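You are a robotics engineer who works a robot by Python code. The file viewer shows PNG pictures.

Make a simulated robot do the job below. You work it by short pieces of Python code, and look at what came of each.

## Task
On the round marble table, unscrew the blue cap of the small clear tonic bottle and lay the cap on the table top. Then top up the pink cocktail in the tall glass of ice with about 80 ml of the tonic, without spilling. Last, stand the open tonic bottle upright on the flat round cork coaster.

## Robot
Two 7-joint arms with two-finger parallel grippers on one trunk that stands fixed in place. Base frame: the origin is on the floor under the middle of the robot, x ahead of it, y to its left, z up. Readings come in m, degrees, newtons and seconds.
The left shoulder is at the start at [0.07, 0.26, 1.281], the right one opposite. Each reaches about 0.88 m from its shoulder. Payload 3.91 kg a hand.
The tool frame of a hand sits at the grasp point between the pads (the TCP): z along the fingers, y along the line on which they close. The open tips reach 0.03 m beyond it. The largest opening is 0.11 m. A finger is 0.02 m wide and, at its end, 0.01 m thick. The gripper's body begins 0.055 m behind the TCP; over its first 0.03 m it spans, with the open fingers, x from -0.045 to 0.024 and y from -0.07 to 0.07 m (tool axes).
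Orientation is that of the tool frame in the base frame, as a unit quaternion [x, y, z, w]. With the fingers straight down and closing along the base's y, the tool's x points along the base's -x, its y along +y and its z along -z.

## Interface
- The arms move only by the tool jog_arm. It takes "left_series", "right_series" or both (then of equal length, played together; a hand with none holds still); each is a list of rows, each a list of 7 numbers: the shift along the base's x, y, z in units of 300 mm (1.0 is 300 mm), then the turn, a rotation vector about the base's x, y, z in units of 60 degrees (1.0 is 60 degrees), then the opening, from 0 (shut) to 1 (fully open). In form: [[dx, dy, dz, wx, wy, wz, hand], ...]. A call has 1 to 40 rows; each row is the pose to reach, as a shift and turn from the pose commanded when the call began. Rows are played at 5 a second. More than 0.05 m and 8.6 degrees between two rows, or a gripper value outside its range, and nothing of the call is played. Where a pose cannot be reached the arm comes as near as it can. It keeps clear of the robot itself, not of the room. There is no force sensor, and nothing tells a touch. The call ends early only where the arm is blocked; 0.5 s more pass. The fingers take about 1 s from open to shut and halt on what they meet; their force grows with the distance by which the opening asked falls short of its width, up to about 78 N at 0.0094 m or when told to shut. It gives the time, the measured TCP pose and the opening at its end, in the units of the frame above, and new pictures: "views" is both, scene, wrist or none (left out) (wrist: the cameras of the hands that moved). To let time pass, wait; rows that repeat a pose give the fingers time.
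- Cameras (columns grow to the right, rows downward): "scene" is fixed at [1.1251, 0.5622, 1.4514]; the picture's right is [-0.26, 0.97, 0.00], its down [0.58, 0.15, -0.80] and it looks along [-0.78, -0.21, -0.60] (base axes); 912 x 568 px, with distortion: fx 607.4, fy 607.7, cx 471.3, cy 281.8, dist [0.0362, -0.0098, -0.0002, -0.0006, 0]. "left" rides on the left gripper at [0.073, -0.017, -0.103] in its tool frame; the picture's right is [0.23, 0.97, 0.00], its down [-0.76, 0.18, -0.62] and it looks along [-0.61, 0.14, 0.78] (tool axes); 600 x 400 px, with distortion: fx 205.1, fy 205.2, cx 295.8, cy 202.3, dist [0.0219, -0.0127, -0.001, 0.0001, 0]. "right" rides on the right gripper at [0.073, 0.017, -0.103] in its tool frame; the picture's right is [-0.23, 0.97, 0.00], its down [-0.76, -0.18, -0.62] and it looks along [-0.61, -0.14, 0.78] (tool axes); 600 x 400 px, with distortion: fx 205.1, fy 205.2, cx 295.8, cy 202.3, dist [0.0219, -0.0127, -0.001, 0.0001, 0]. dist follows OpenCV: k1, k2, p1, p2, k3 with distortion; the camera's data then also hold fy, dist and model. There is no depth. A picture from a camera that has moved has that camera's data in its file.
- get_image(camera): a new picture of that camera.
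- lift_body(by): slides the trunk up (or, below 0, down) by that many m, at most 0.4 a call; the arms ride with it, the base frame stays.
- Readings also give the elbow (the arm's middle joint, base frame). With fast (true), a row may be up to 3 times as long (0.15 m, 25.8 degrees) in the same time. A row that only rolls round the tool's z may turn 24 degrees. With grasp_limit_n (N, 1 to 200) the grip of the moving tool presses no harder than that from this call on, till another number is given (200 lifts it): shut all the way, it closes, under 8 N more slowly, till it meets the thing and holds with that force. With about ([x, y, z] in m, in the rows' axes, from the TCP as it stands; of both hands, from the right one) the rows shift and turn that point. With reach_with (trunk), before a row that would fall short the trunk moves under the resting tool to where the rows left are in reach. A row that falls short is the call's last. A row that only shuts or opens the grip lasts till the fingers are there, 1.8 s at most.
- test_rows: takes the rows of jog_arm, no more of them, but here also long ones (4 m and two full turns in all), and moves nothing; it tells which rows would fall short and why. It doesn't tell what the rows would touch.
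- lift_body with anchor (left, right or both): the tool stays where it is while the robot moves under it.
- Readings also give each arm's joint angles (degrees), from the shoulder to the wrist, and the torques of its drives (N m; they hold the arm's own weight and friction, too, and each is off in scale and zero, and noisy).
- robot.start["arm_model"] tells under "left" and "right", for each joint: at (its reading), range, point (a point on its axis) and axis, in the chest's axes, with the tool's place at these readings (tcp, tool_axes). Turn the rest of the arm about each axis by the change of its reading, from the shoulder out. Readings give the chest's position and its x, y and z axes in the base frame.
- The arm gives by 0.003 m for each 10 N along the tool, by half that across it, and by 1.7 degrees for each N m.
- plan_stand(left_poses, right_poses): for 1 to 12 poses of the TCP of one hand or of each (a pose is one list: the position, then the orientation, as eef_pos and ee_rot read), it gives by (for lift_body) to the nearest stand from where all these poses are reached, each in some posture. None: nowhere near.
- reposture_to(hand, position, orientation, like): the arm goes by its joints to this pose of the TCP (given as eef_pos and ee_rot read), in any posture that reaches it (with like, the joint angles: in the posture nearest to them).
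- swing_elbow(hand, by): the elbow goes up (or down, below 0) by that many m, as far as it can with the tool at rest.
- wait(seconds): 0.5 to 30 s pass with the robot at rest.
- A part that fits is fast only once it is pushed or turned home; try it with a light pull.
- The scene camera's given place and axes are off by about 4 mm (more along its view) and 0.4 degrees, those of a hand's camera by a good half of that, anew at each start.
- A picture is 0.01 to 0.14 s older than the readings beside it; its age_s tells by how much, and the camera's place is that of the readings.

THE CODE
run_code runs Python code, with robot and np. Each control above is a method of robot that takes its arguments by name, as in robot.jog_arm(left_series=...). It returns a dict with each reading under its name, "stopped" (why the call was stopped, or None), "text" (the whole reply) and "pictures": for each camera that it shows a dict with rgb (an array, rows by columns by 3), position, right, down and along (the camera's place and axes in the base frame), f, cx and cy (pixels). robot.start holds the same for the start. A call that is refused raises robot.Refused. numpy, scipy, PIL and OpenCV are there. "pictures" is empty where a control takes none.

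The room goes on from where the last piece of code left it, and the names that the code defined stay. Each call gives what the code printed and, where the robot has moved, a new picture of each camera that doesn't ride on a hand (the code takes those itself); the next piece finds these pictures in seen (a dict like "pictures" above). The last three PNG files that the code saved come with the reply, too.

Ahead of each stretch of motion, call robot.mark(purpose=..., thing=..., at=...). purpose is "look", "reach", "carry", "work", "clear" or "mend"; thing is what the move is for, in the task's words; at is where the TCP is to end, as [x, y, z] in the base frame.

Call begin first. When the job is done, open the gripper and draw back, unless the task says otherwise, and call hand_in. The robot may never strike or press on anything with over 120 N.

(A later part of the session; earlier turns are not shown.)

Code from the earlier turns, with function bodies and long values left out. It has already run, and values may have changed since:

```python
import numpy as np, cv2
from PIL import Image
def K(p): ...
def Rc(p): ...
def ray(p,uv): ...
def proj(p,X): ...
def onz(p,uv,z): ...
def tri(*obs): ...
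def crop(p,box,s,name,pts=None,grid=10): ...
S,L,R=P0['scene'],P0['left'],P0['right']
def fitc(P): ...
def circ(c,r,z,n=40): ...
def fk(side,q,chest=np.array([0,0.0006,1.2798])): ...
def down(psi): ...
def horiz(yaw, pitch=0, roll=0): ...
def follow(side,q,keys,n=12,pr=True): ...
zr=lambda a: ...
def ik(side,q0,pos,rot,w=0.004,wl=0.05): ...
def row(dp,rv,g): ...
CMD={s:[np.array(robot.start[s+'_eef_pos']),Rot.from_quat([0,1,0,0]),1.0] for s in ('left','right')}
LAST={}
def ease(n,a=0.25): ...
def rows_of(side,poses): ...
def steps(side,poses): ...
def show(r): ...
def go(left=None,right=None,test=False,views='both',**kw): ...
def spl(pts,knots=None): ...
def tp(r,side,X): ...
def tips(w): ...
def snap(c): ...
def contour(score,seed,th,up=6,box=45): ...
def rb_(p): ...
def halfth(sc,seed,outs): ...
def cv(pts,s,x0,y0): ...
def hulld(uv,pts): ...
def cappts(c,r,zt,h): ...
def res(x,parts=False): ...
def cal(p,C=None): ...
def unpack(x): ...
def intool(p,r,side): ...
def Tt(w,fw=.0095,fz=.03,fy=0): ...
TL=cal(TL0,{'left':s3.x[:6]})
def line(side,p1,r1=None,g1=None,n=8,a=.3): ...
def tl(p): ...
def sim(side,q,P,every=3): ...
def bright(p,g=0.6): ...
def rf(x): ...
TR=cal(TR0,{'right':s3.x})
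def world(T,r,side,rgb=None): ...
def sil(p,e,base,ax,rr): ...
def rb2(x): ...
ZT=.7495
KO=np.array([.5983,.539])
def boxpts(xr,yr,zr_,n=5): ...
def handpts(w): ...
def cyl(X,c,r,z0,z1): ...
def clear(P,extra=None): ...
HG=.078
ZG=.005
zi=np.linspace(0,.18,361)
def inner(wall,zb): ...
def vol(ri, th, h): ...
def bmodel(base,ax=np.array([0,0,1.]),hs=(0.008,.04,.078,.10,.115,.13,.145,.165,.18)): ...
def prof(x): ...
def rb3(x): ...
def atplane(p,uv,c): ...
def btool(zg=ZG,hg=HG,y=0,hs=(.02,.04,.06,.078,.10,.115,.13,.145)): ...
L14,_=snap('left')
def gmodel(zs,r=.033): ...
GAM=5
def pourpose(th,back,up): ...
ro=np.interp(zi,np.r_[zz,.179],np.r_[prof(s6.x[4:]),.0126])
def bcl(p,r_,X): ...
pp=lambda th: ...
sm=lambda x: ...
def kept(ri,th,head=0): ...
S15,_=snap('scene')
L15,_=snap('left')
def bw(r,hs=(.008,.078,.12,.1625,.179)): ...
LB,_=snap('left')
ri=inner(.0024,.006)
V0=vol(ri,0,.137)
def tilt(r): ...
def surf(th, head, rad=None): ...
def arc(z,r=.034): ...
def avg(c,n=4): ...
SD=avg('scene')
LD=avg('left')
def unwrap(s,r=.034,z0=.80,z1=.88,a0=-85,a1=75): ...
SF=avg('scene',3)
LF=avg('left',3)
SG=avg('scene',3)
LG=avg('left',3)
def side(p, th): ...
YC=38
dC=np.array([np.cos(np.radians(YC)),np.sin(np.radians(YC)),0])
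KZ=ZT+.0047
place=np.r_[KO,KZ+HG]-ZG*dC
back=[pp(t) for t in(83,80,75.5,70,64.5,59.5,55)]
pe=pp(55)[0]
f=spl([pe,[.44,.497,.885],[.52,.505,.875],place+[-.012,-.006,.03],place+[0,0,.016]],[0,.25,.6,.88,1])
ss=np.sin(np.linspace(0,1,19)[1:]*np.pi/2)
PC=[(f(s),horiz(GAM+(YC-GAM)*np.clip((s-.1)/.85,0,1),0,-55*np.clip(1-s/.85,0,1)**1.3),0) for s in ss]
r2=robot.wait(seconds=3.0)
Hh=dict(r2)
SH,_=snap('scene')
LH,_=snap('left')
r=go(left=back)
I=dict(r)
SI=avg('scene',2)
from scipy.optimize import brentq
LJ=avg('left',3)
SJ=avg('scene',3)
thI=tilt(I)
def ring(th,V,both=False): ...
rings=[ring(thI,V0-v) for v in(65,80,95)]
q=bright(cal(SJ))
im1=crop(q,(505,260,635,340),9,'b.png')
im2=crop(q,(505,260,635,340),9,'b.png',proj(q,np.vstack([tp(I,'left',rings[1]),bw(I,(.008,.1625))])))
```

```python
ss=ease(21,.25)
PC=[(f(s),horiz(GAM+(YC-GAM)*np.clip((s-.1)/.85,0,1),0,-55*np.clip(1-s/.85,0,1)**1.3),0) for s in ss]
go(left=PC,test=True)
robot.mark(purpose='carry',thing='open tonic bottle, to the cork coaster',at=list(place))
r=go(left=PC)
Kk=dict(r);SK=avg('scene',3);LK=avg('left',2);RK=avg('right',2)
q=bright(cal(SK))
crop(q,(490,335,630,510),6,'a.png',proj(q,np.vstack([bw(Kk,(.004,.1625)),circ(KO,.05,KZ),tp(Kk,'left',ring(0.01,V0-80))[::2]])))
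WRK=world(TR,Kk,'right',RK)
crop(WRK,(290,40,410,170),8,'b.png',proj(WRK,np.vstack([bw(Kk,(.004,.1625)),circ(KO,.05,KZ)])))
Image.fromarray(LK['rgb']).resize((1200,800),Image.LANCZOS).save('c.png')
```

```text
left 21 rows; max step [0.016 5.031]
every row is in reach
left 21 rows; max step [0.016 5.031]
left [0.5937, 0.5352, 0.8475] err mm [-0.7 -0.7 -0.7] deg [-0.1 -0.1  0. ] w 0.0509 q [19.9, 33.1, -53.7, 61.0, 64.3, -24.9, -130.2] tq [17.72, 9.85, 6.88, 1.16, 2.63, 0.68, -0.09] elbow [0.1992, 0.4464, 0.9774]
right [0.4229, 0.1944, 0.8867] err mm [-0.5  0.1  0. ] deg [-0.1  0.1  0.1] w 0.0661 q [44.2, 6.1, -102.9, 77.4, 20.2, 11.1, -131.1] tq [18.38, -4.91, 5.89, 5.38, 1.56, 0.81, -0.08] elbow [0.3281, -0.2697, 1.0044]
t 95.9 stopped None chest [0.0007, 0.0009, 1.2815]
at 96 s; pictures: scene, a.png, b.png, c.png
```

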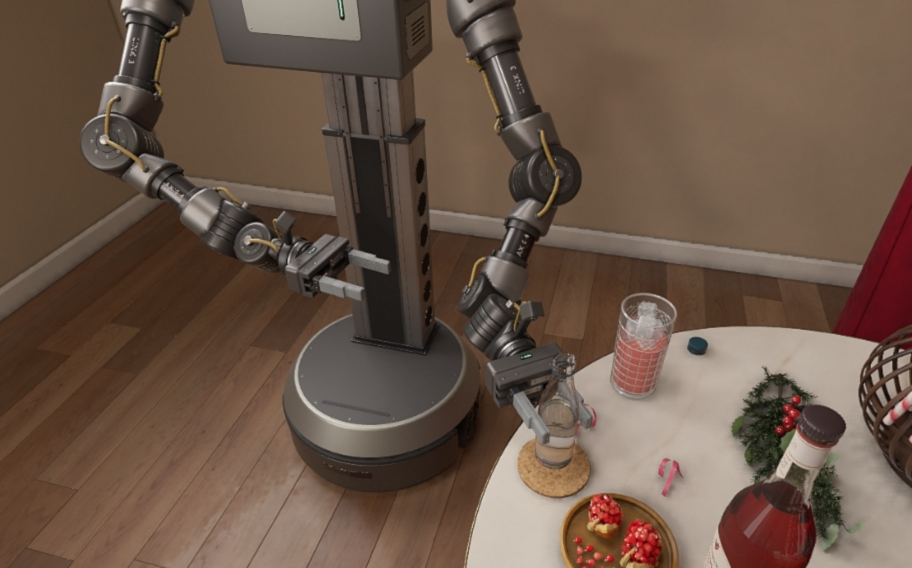

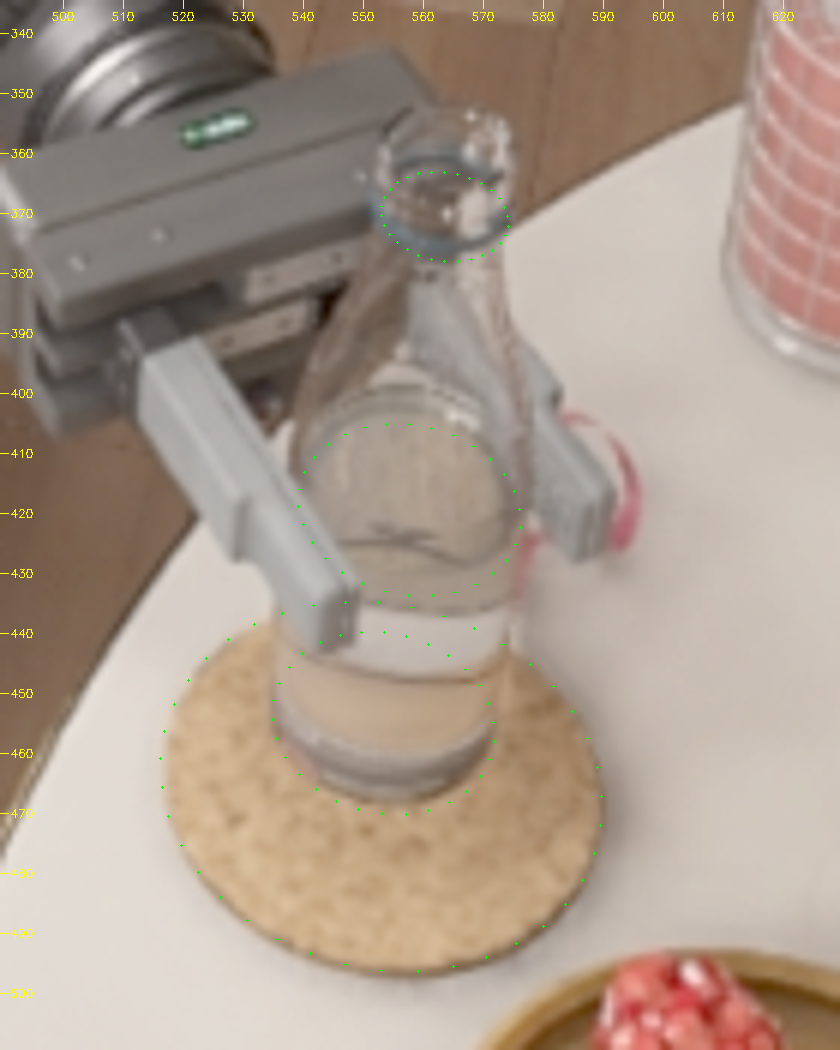

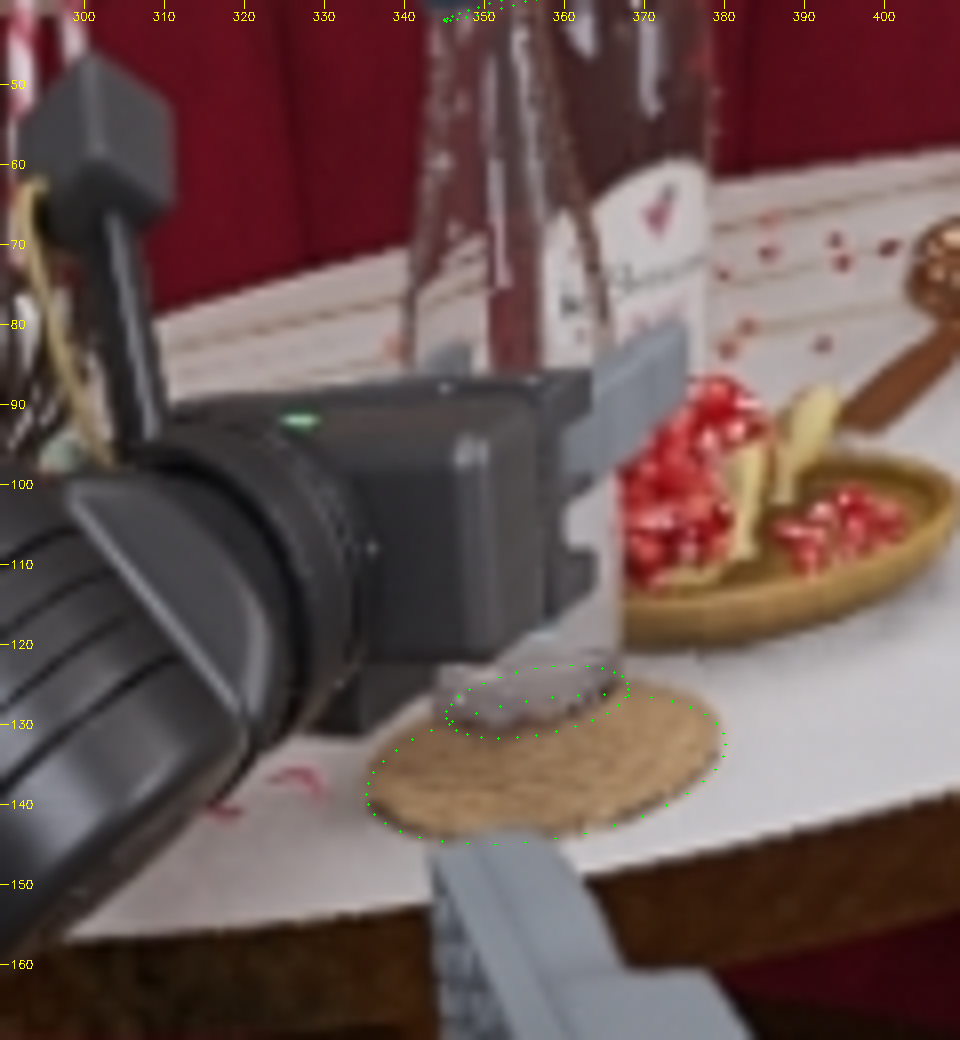

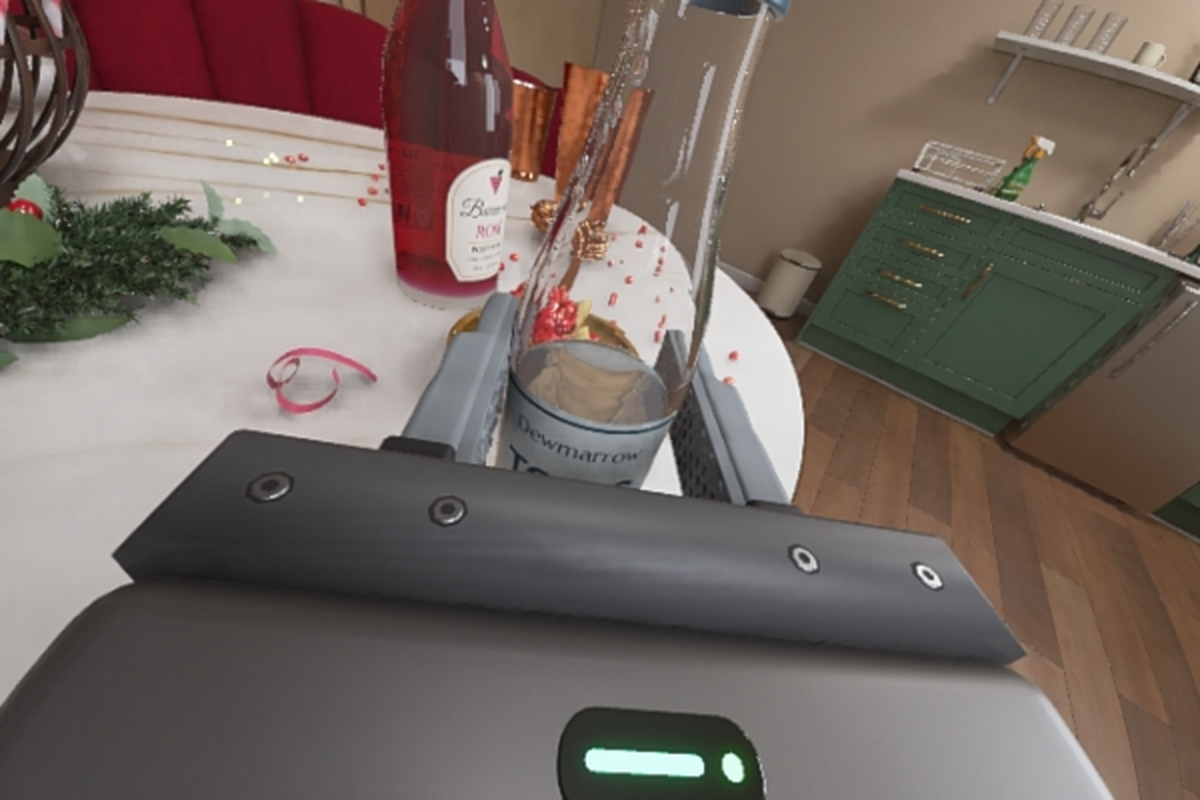

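```python
rings=[ring(0.01,V0-v) for v in(70,80,90)];print([round(x[0,0]+HG,4) for x in rings])
im1=crop(LK,(245,150,355,230),9,'a.png');im2=crop(LK,(245,150,355,230),9,'a.png',proj(TL,np.vstack([x[:31] for x in rings])+[0,.0004,0]))
Image.fromarray(np.vstack([im1,im2])).save('a.png')
```

```text
[np.float64(0.081), np.float64(0.0755), np.float64(0.0695)]
at 96 s; pictures: a.png
```

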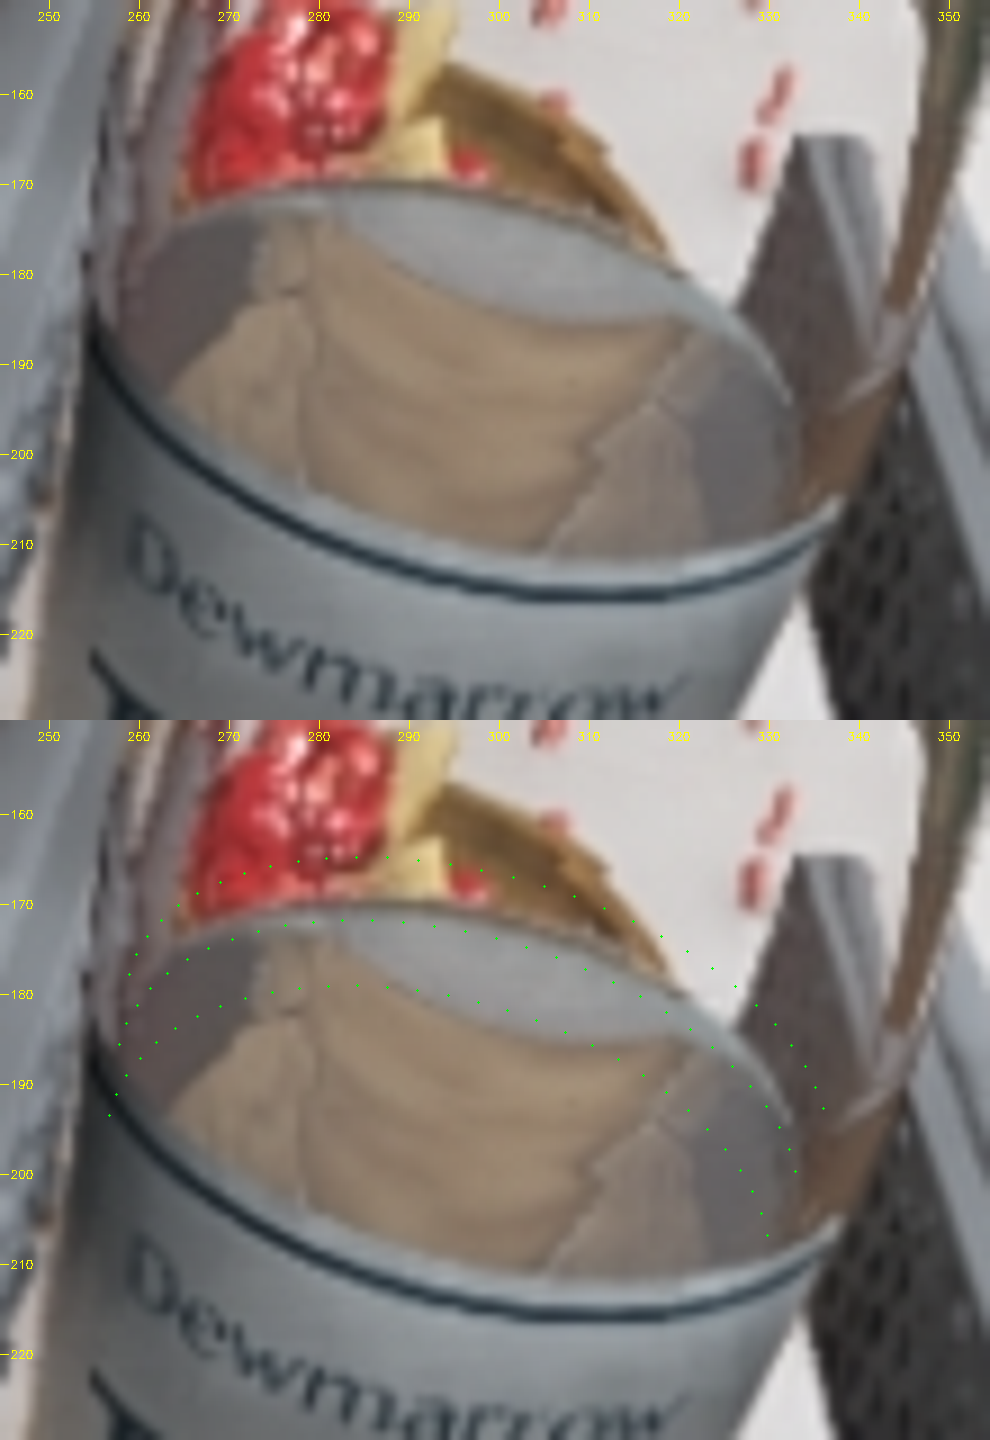

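```python
r=go(left=line('left',place+[.001,.0005,-.001],None,0,n=6))
Mm=dict(r);SM=avg('scene',2);RM=avg('right',2)
q=bright(cal(SM))
crop(q,(490,335,630,510),6,'a.png',proj(q,np.vstack([circ(KO,.024,KZ+.002),circ(KO,.05,KZ)])))
crop(RM,(310,90,400,160),10,'b.png')
```

```text
left 6 rows; max step [0.004 0.   ]
left [0.594, 0.5376, 0.8322] err mm [-1.4  1.2  1. ] deg [-0.1 -0.3 -0. ] w 0.0509 q [20.4, 31.0, -53.4, 55.5, 63.1, -22.3, -127.2] tq [15.04, 9.21, 5.21, 0.68, 1.62, 0.2, -0.09] elbow [0.2055, 0.4354, 0.972]
right [0.4228, 0.195, 0.8873] err mm [-0.6  0.7  0.6] deg [-0.1 -0.1  0.2] w 0.0661 q [44.2, 6.1, -102.9, 77.3, 20.2, 11.1, -131.1] tq [17.94, -4.94, 5.89, 5.17, 1.6, 0.77, -0.08] elbow [0.3281, -0.2697, 1.0044]
t 97.5 stopped None chest [-0.0004, 0.0009, 1.2819]
at 97 s; pictures: scene, a.png, b.png
```

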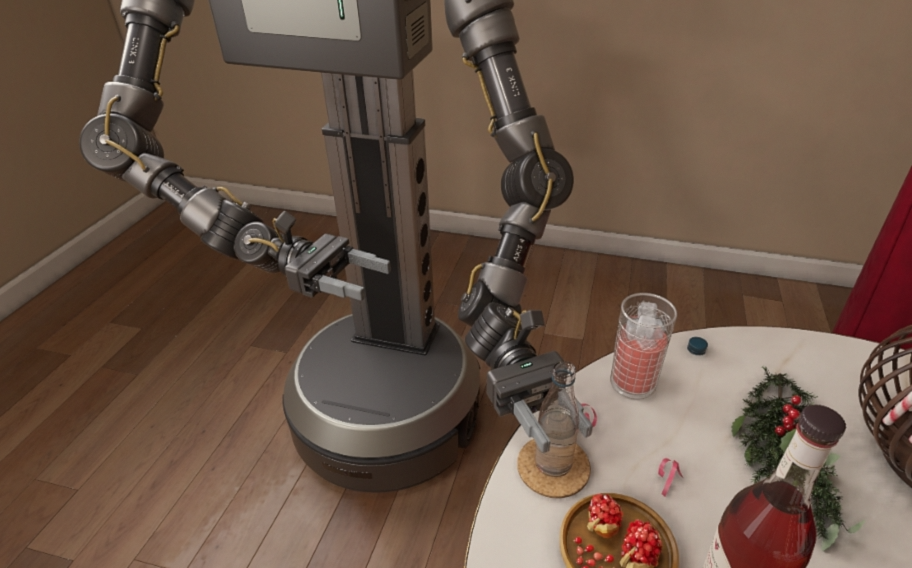

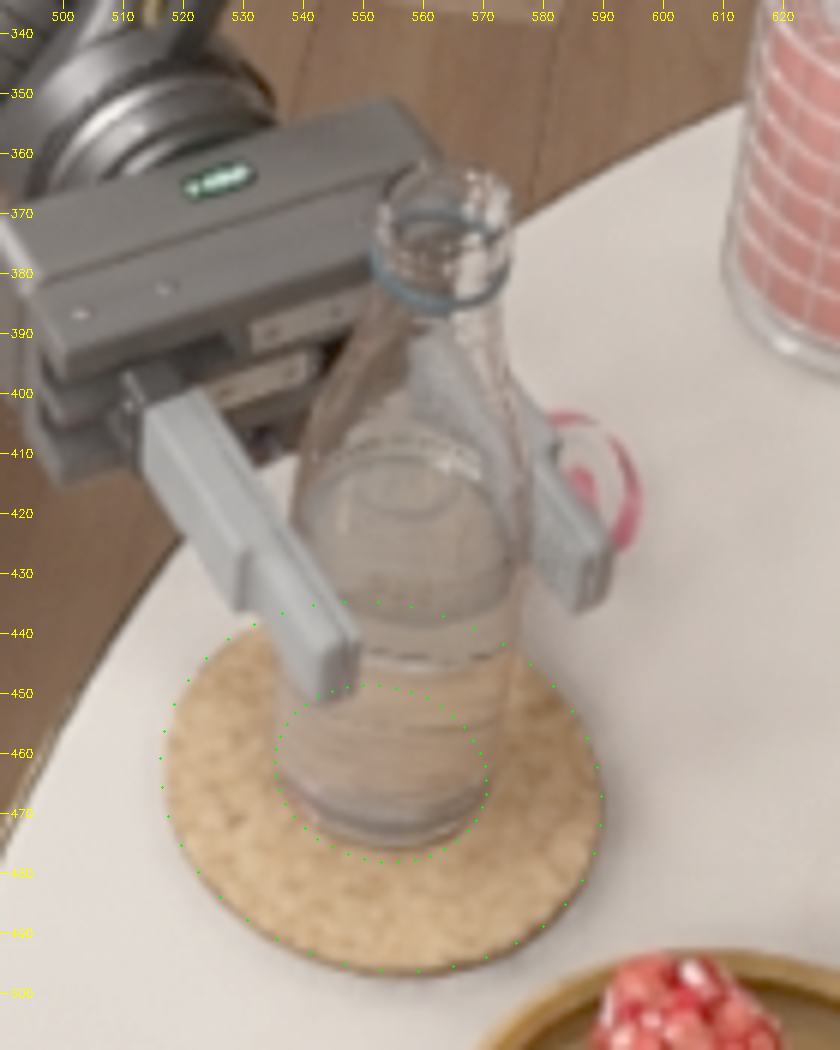

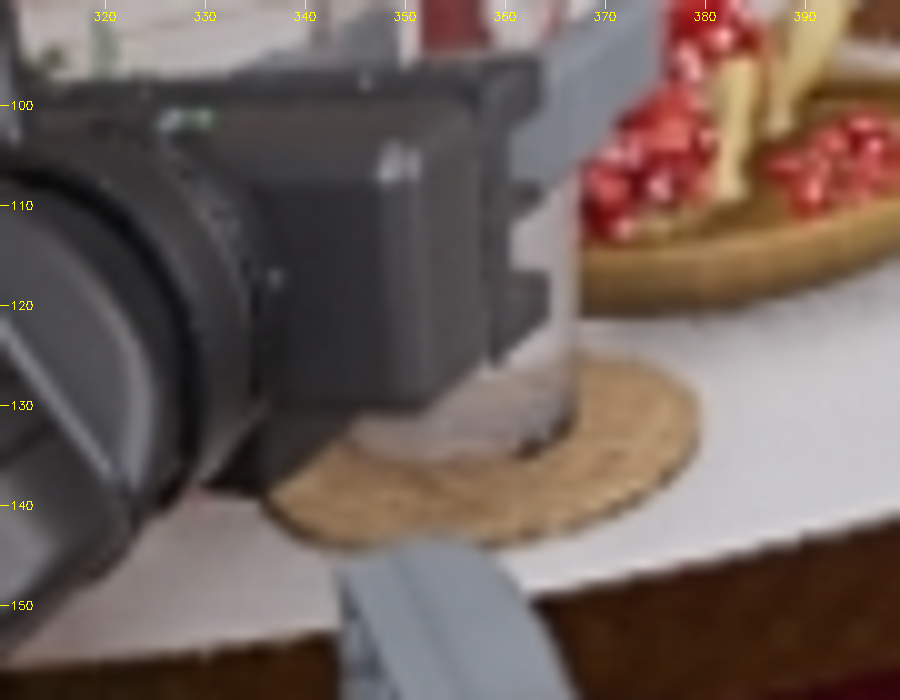

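```python
pc,rc,_=CMD['left']
end=pc-.14*dC+[0,0,.07]
f=spl([pc,pc-.065*dC+[0,0,.012],end],[0,.42,1])
PB=[(f(s),rc,.8+.2*s) for s in ease(11,.35)]
go(left=[(pc,rc,.8)]+PB,test=True)
robot.mark(purpose='clear',thing='open tonic bottle, standing on the cork coaster',at=list(end))
r=go(left=[(pc,rc,.8)],views='none')
assert r['left_width']>.075
r=go(left=PB)
SN=avg('scene',2);LN=avg('left',2);RN=avg('right',2)
crop(bright(SN,.75),(470,270,770,568),4,'a.png',None,20)
Image.fromarray(LN['rgb']).resize((1200,800),Image.LANCZOS).save('b.png')
im=[cv2.resize(p['rgb'][250:568,460:912],None,fx=1.6,fy=1.6,interpolation=cv2.INTER_CUBIC) for p in(S,SN)];Image.fromarray(np.hstack(im)).save('c.png')
```

```text
left 12 rows; max step [0.02 0.  ]
every row is in reach
left 1 rows; max step [0. 0.]
left [0.5936, 0.5381, 0.8321] err mm [-1.8  1.7  0.9] deg [-0.  -0.2 -0.3] w 0.0878 q [20.4, 30.9, -53.4, 55.2, 63.0, -22.2, -127.0] tq [16.09, 8.47, 5.28, 0.62, 2.05, 0.38, -0.11] elbow [0.2036, 0.4322, 0.9729]
right [0.4231, 0.1952, 0.887] err mm [-0.3  0.9  0.3] deg [-0.1 -0.1  0.2] w 0.0661 q [44.2, 6.1, -102.9, 77.3, 20.2, 11.1, -131.1] tq [18.22, -4.8, 5.78, 5.35, 1.58, 0.74, -0.09] elbow [0.3281, -0.2697, 1.0044]
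t 98.9 stopped None chest [0.0001, 0.0012, 1.2818]
left 11 rows; max step [0.02 0.  ]
left [0.4841, 0.4497, 0.9017] err mm [-0.9 -0.5  0.5] deg [ 0.2  0.2 -0.1] w 0.11 q [-1.8, 27.4, -35.6, 100.5, 73.8, -18.4, -167.6] tq [9.09, 6.37, 4.11, 3.87, 0.72, 0.69, -0.16] elbow [0.0835, 0.4177, 0.9351]
right [0.423, 0.1952, 0.8871] err mm [-0.4  0.9  0.4] deg [-0.1  0.1  0.1] w 0.0661 q [44.3, 6.1, -102.8, 77.5, 20.2, 10.9, -131.1] tq [17.99, -4.79, 5.86, 5.43, 1.58, 0.69, -0.1] elbow [0.33, -0.2707, 1.0058]
t 101.5 stopped None chest [0.0004, 0.0006, 1.2799]
at 102 s; pictures: scene, a.png, b.png, c.png
```

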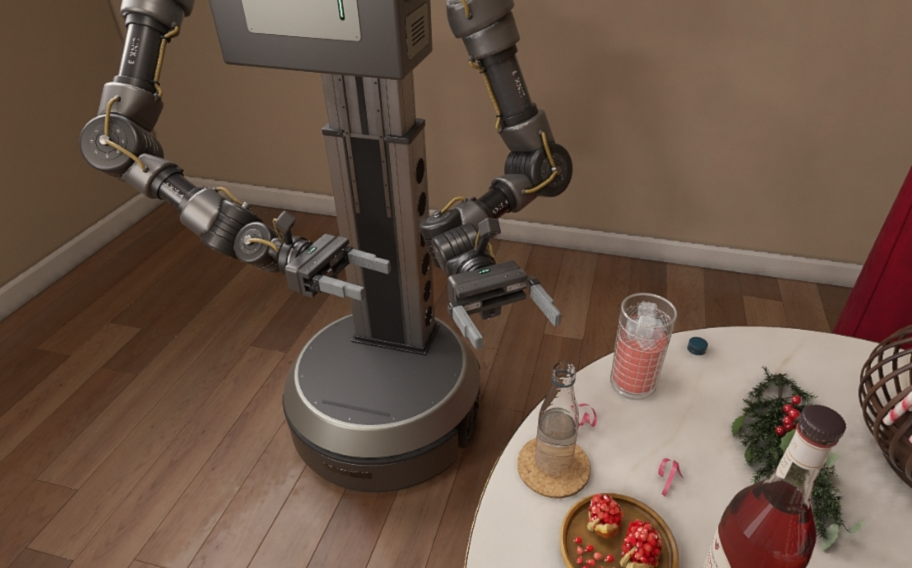

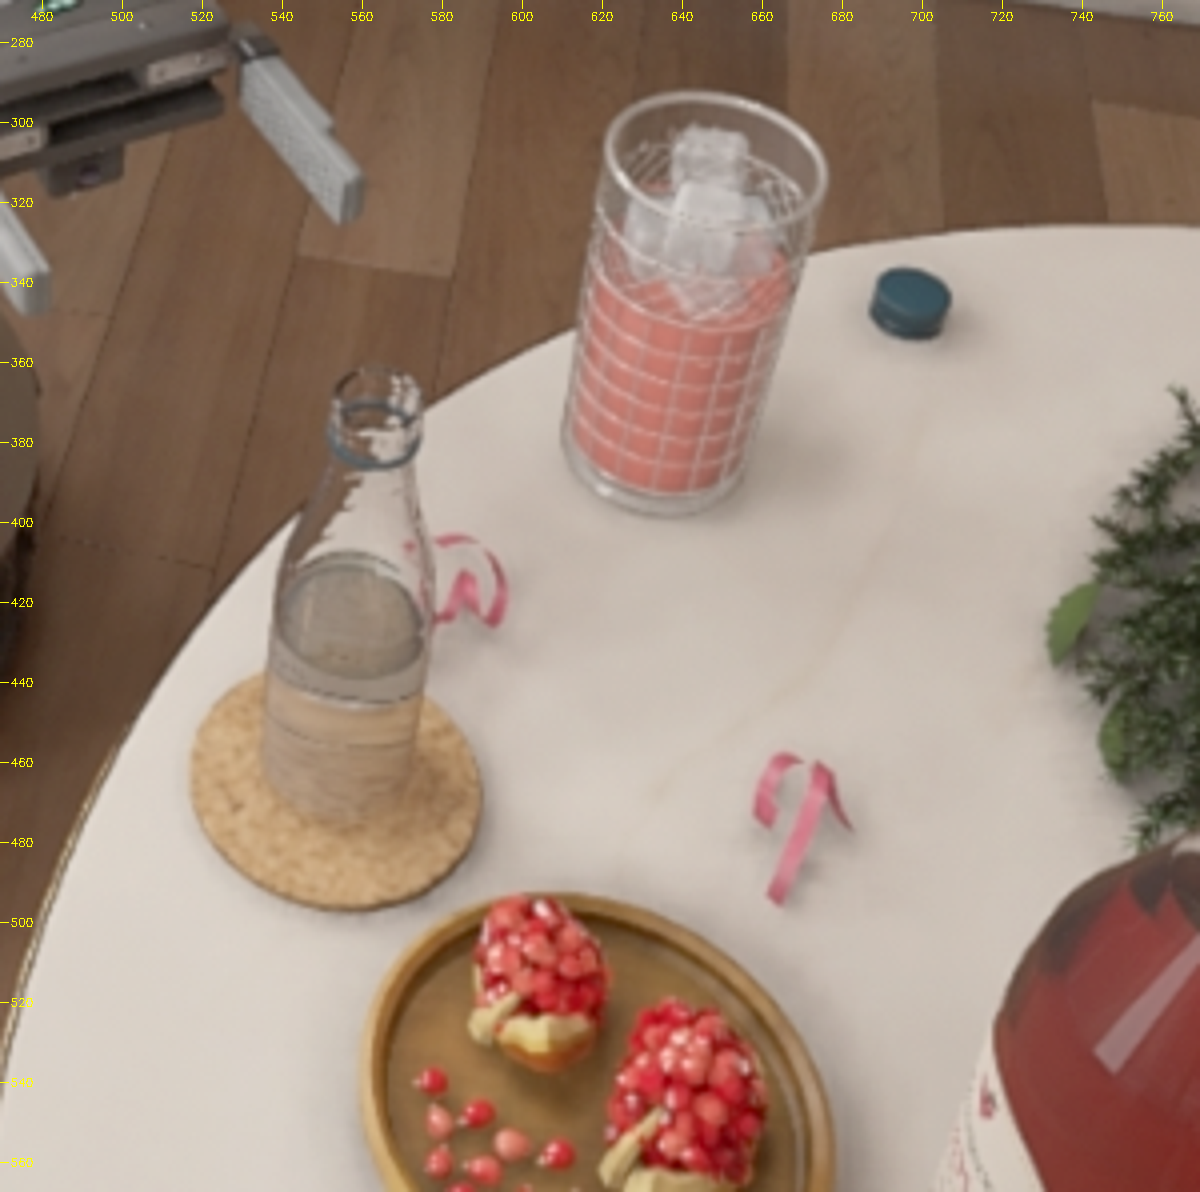

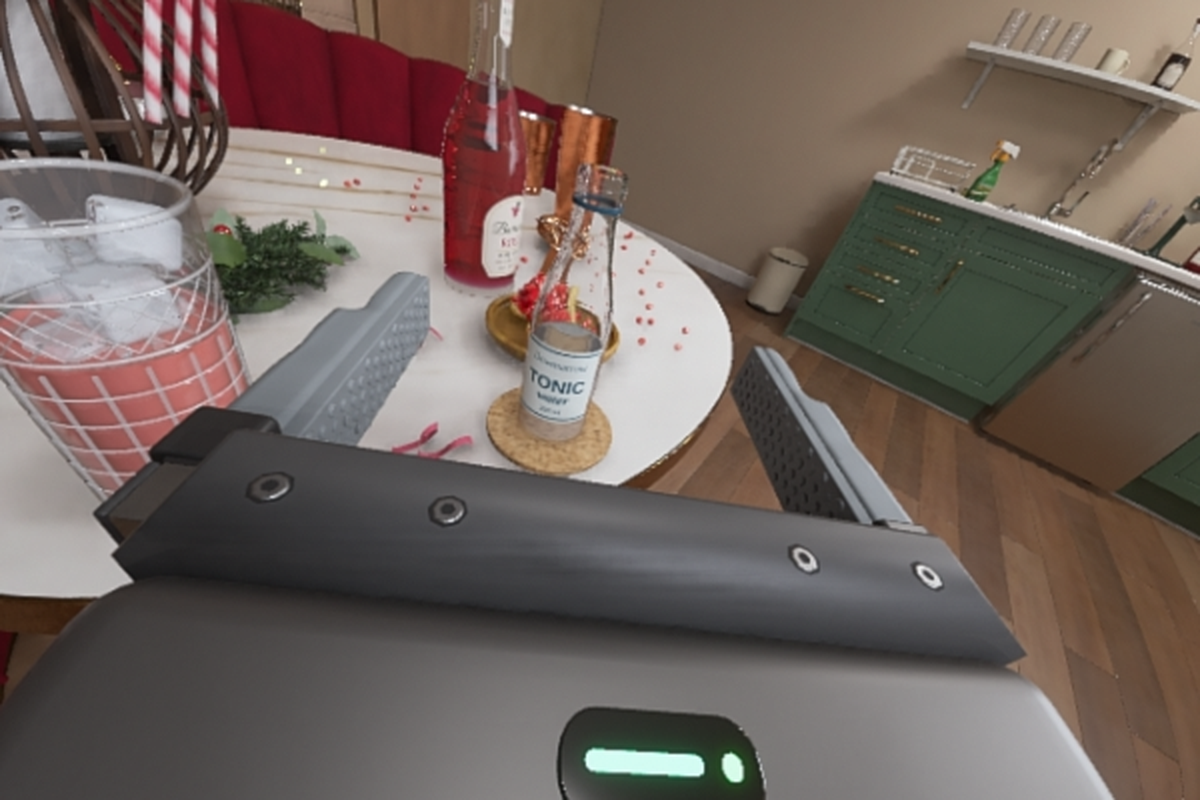

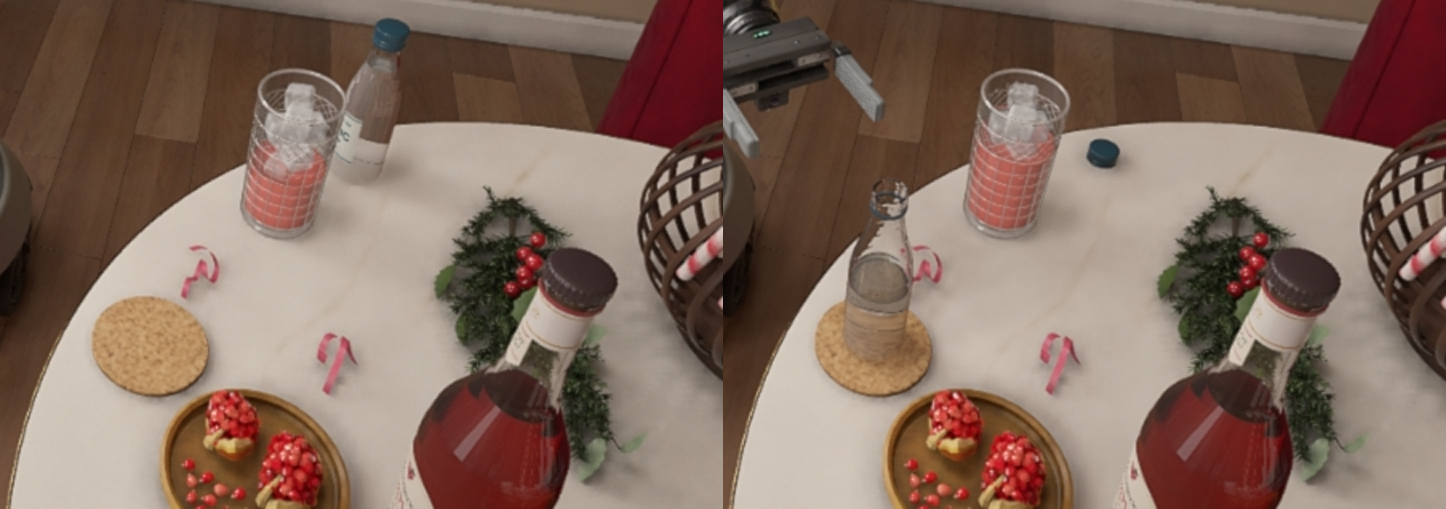

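Request:
hand_in()

```text
Handed in.
```

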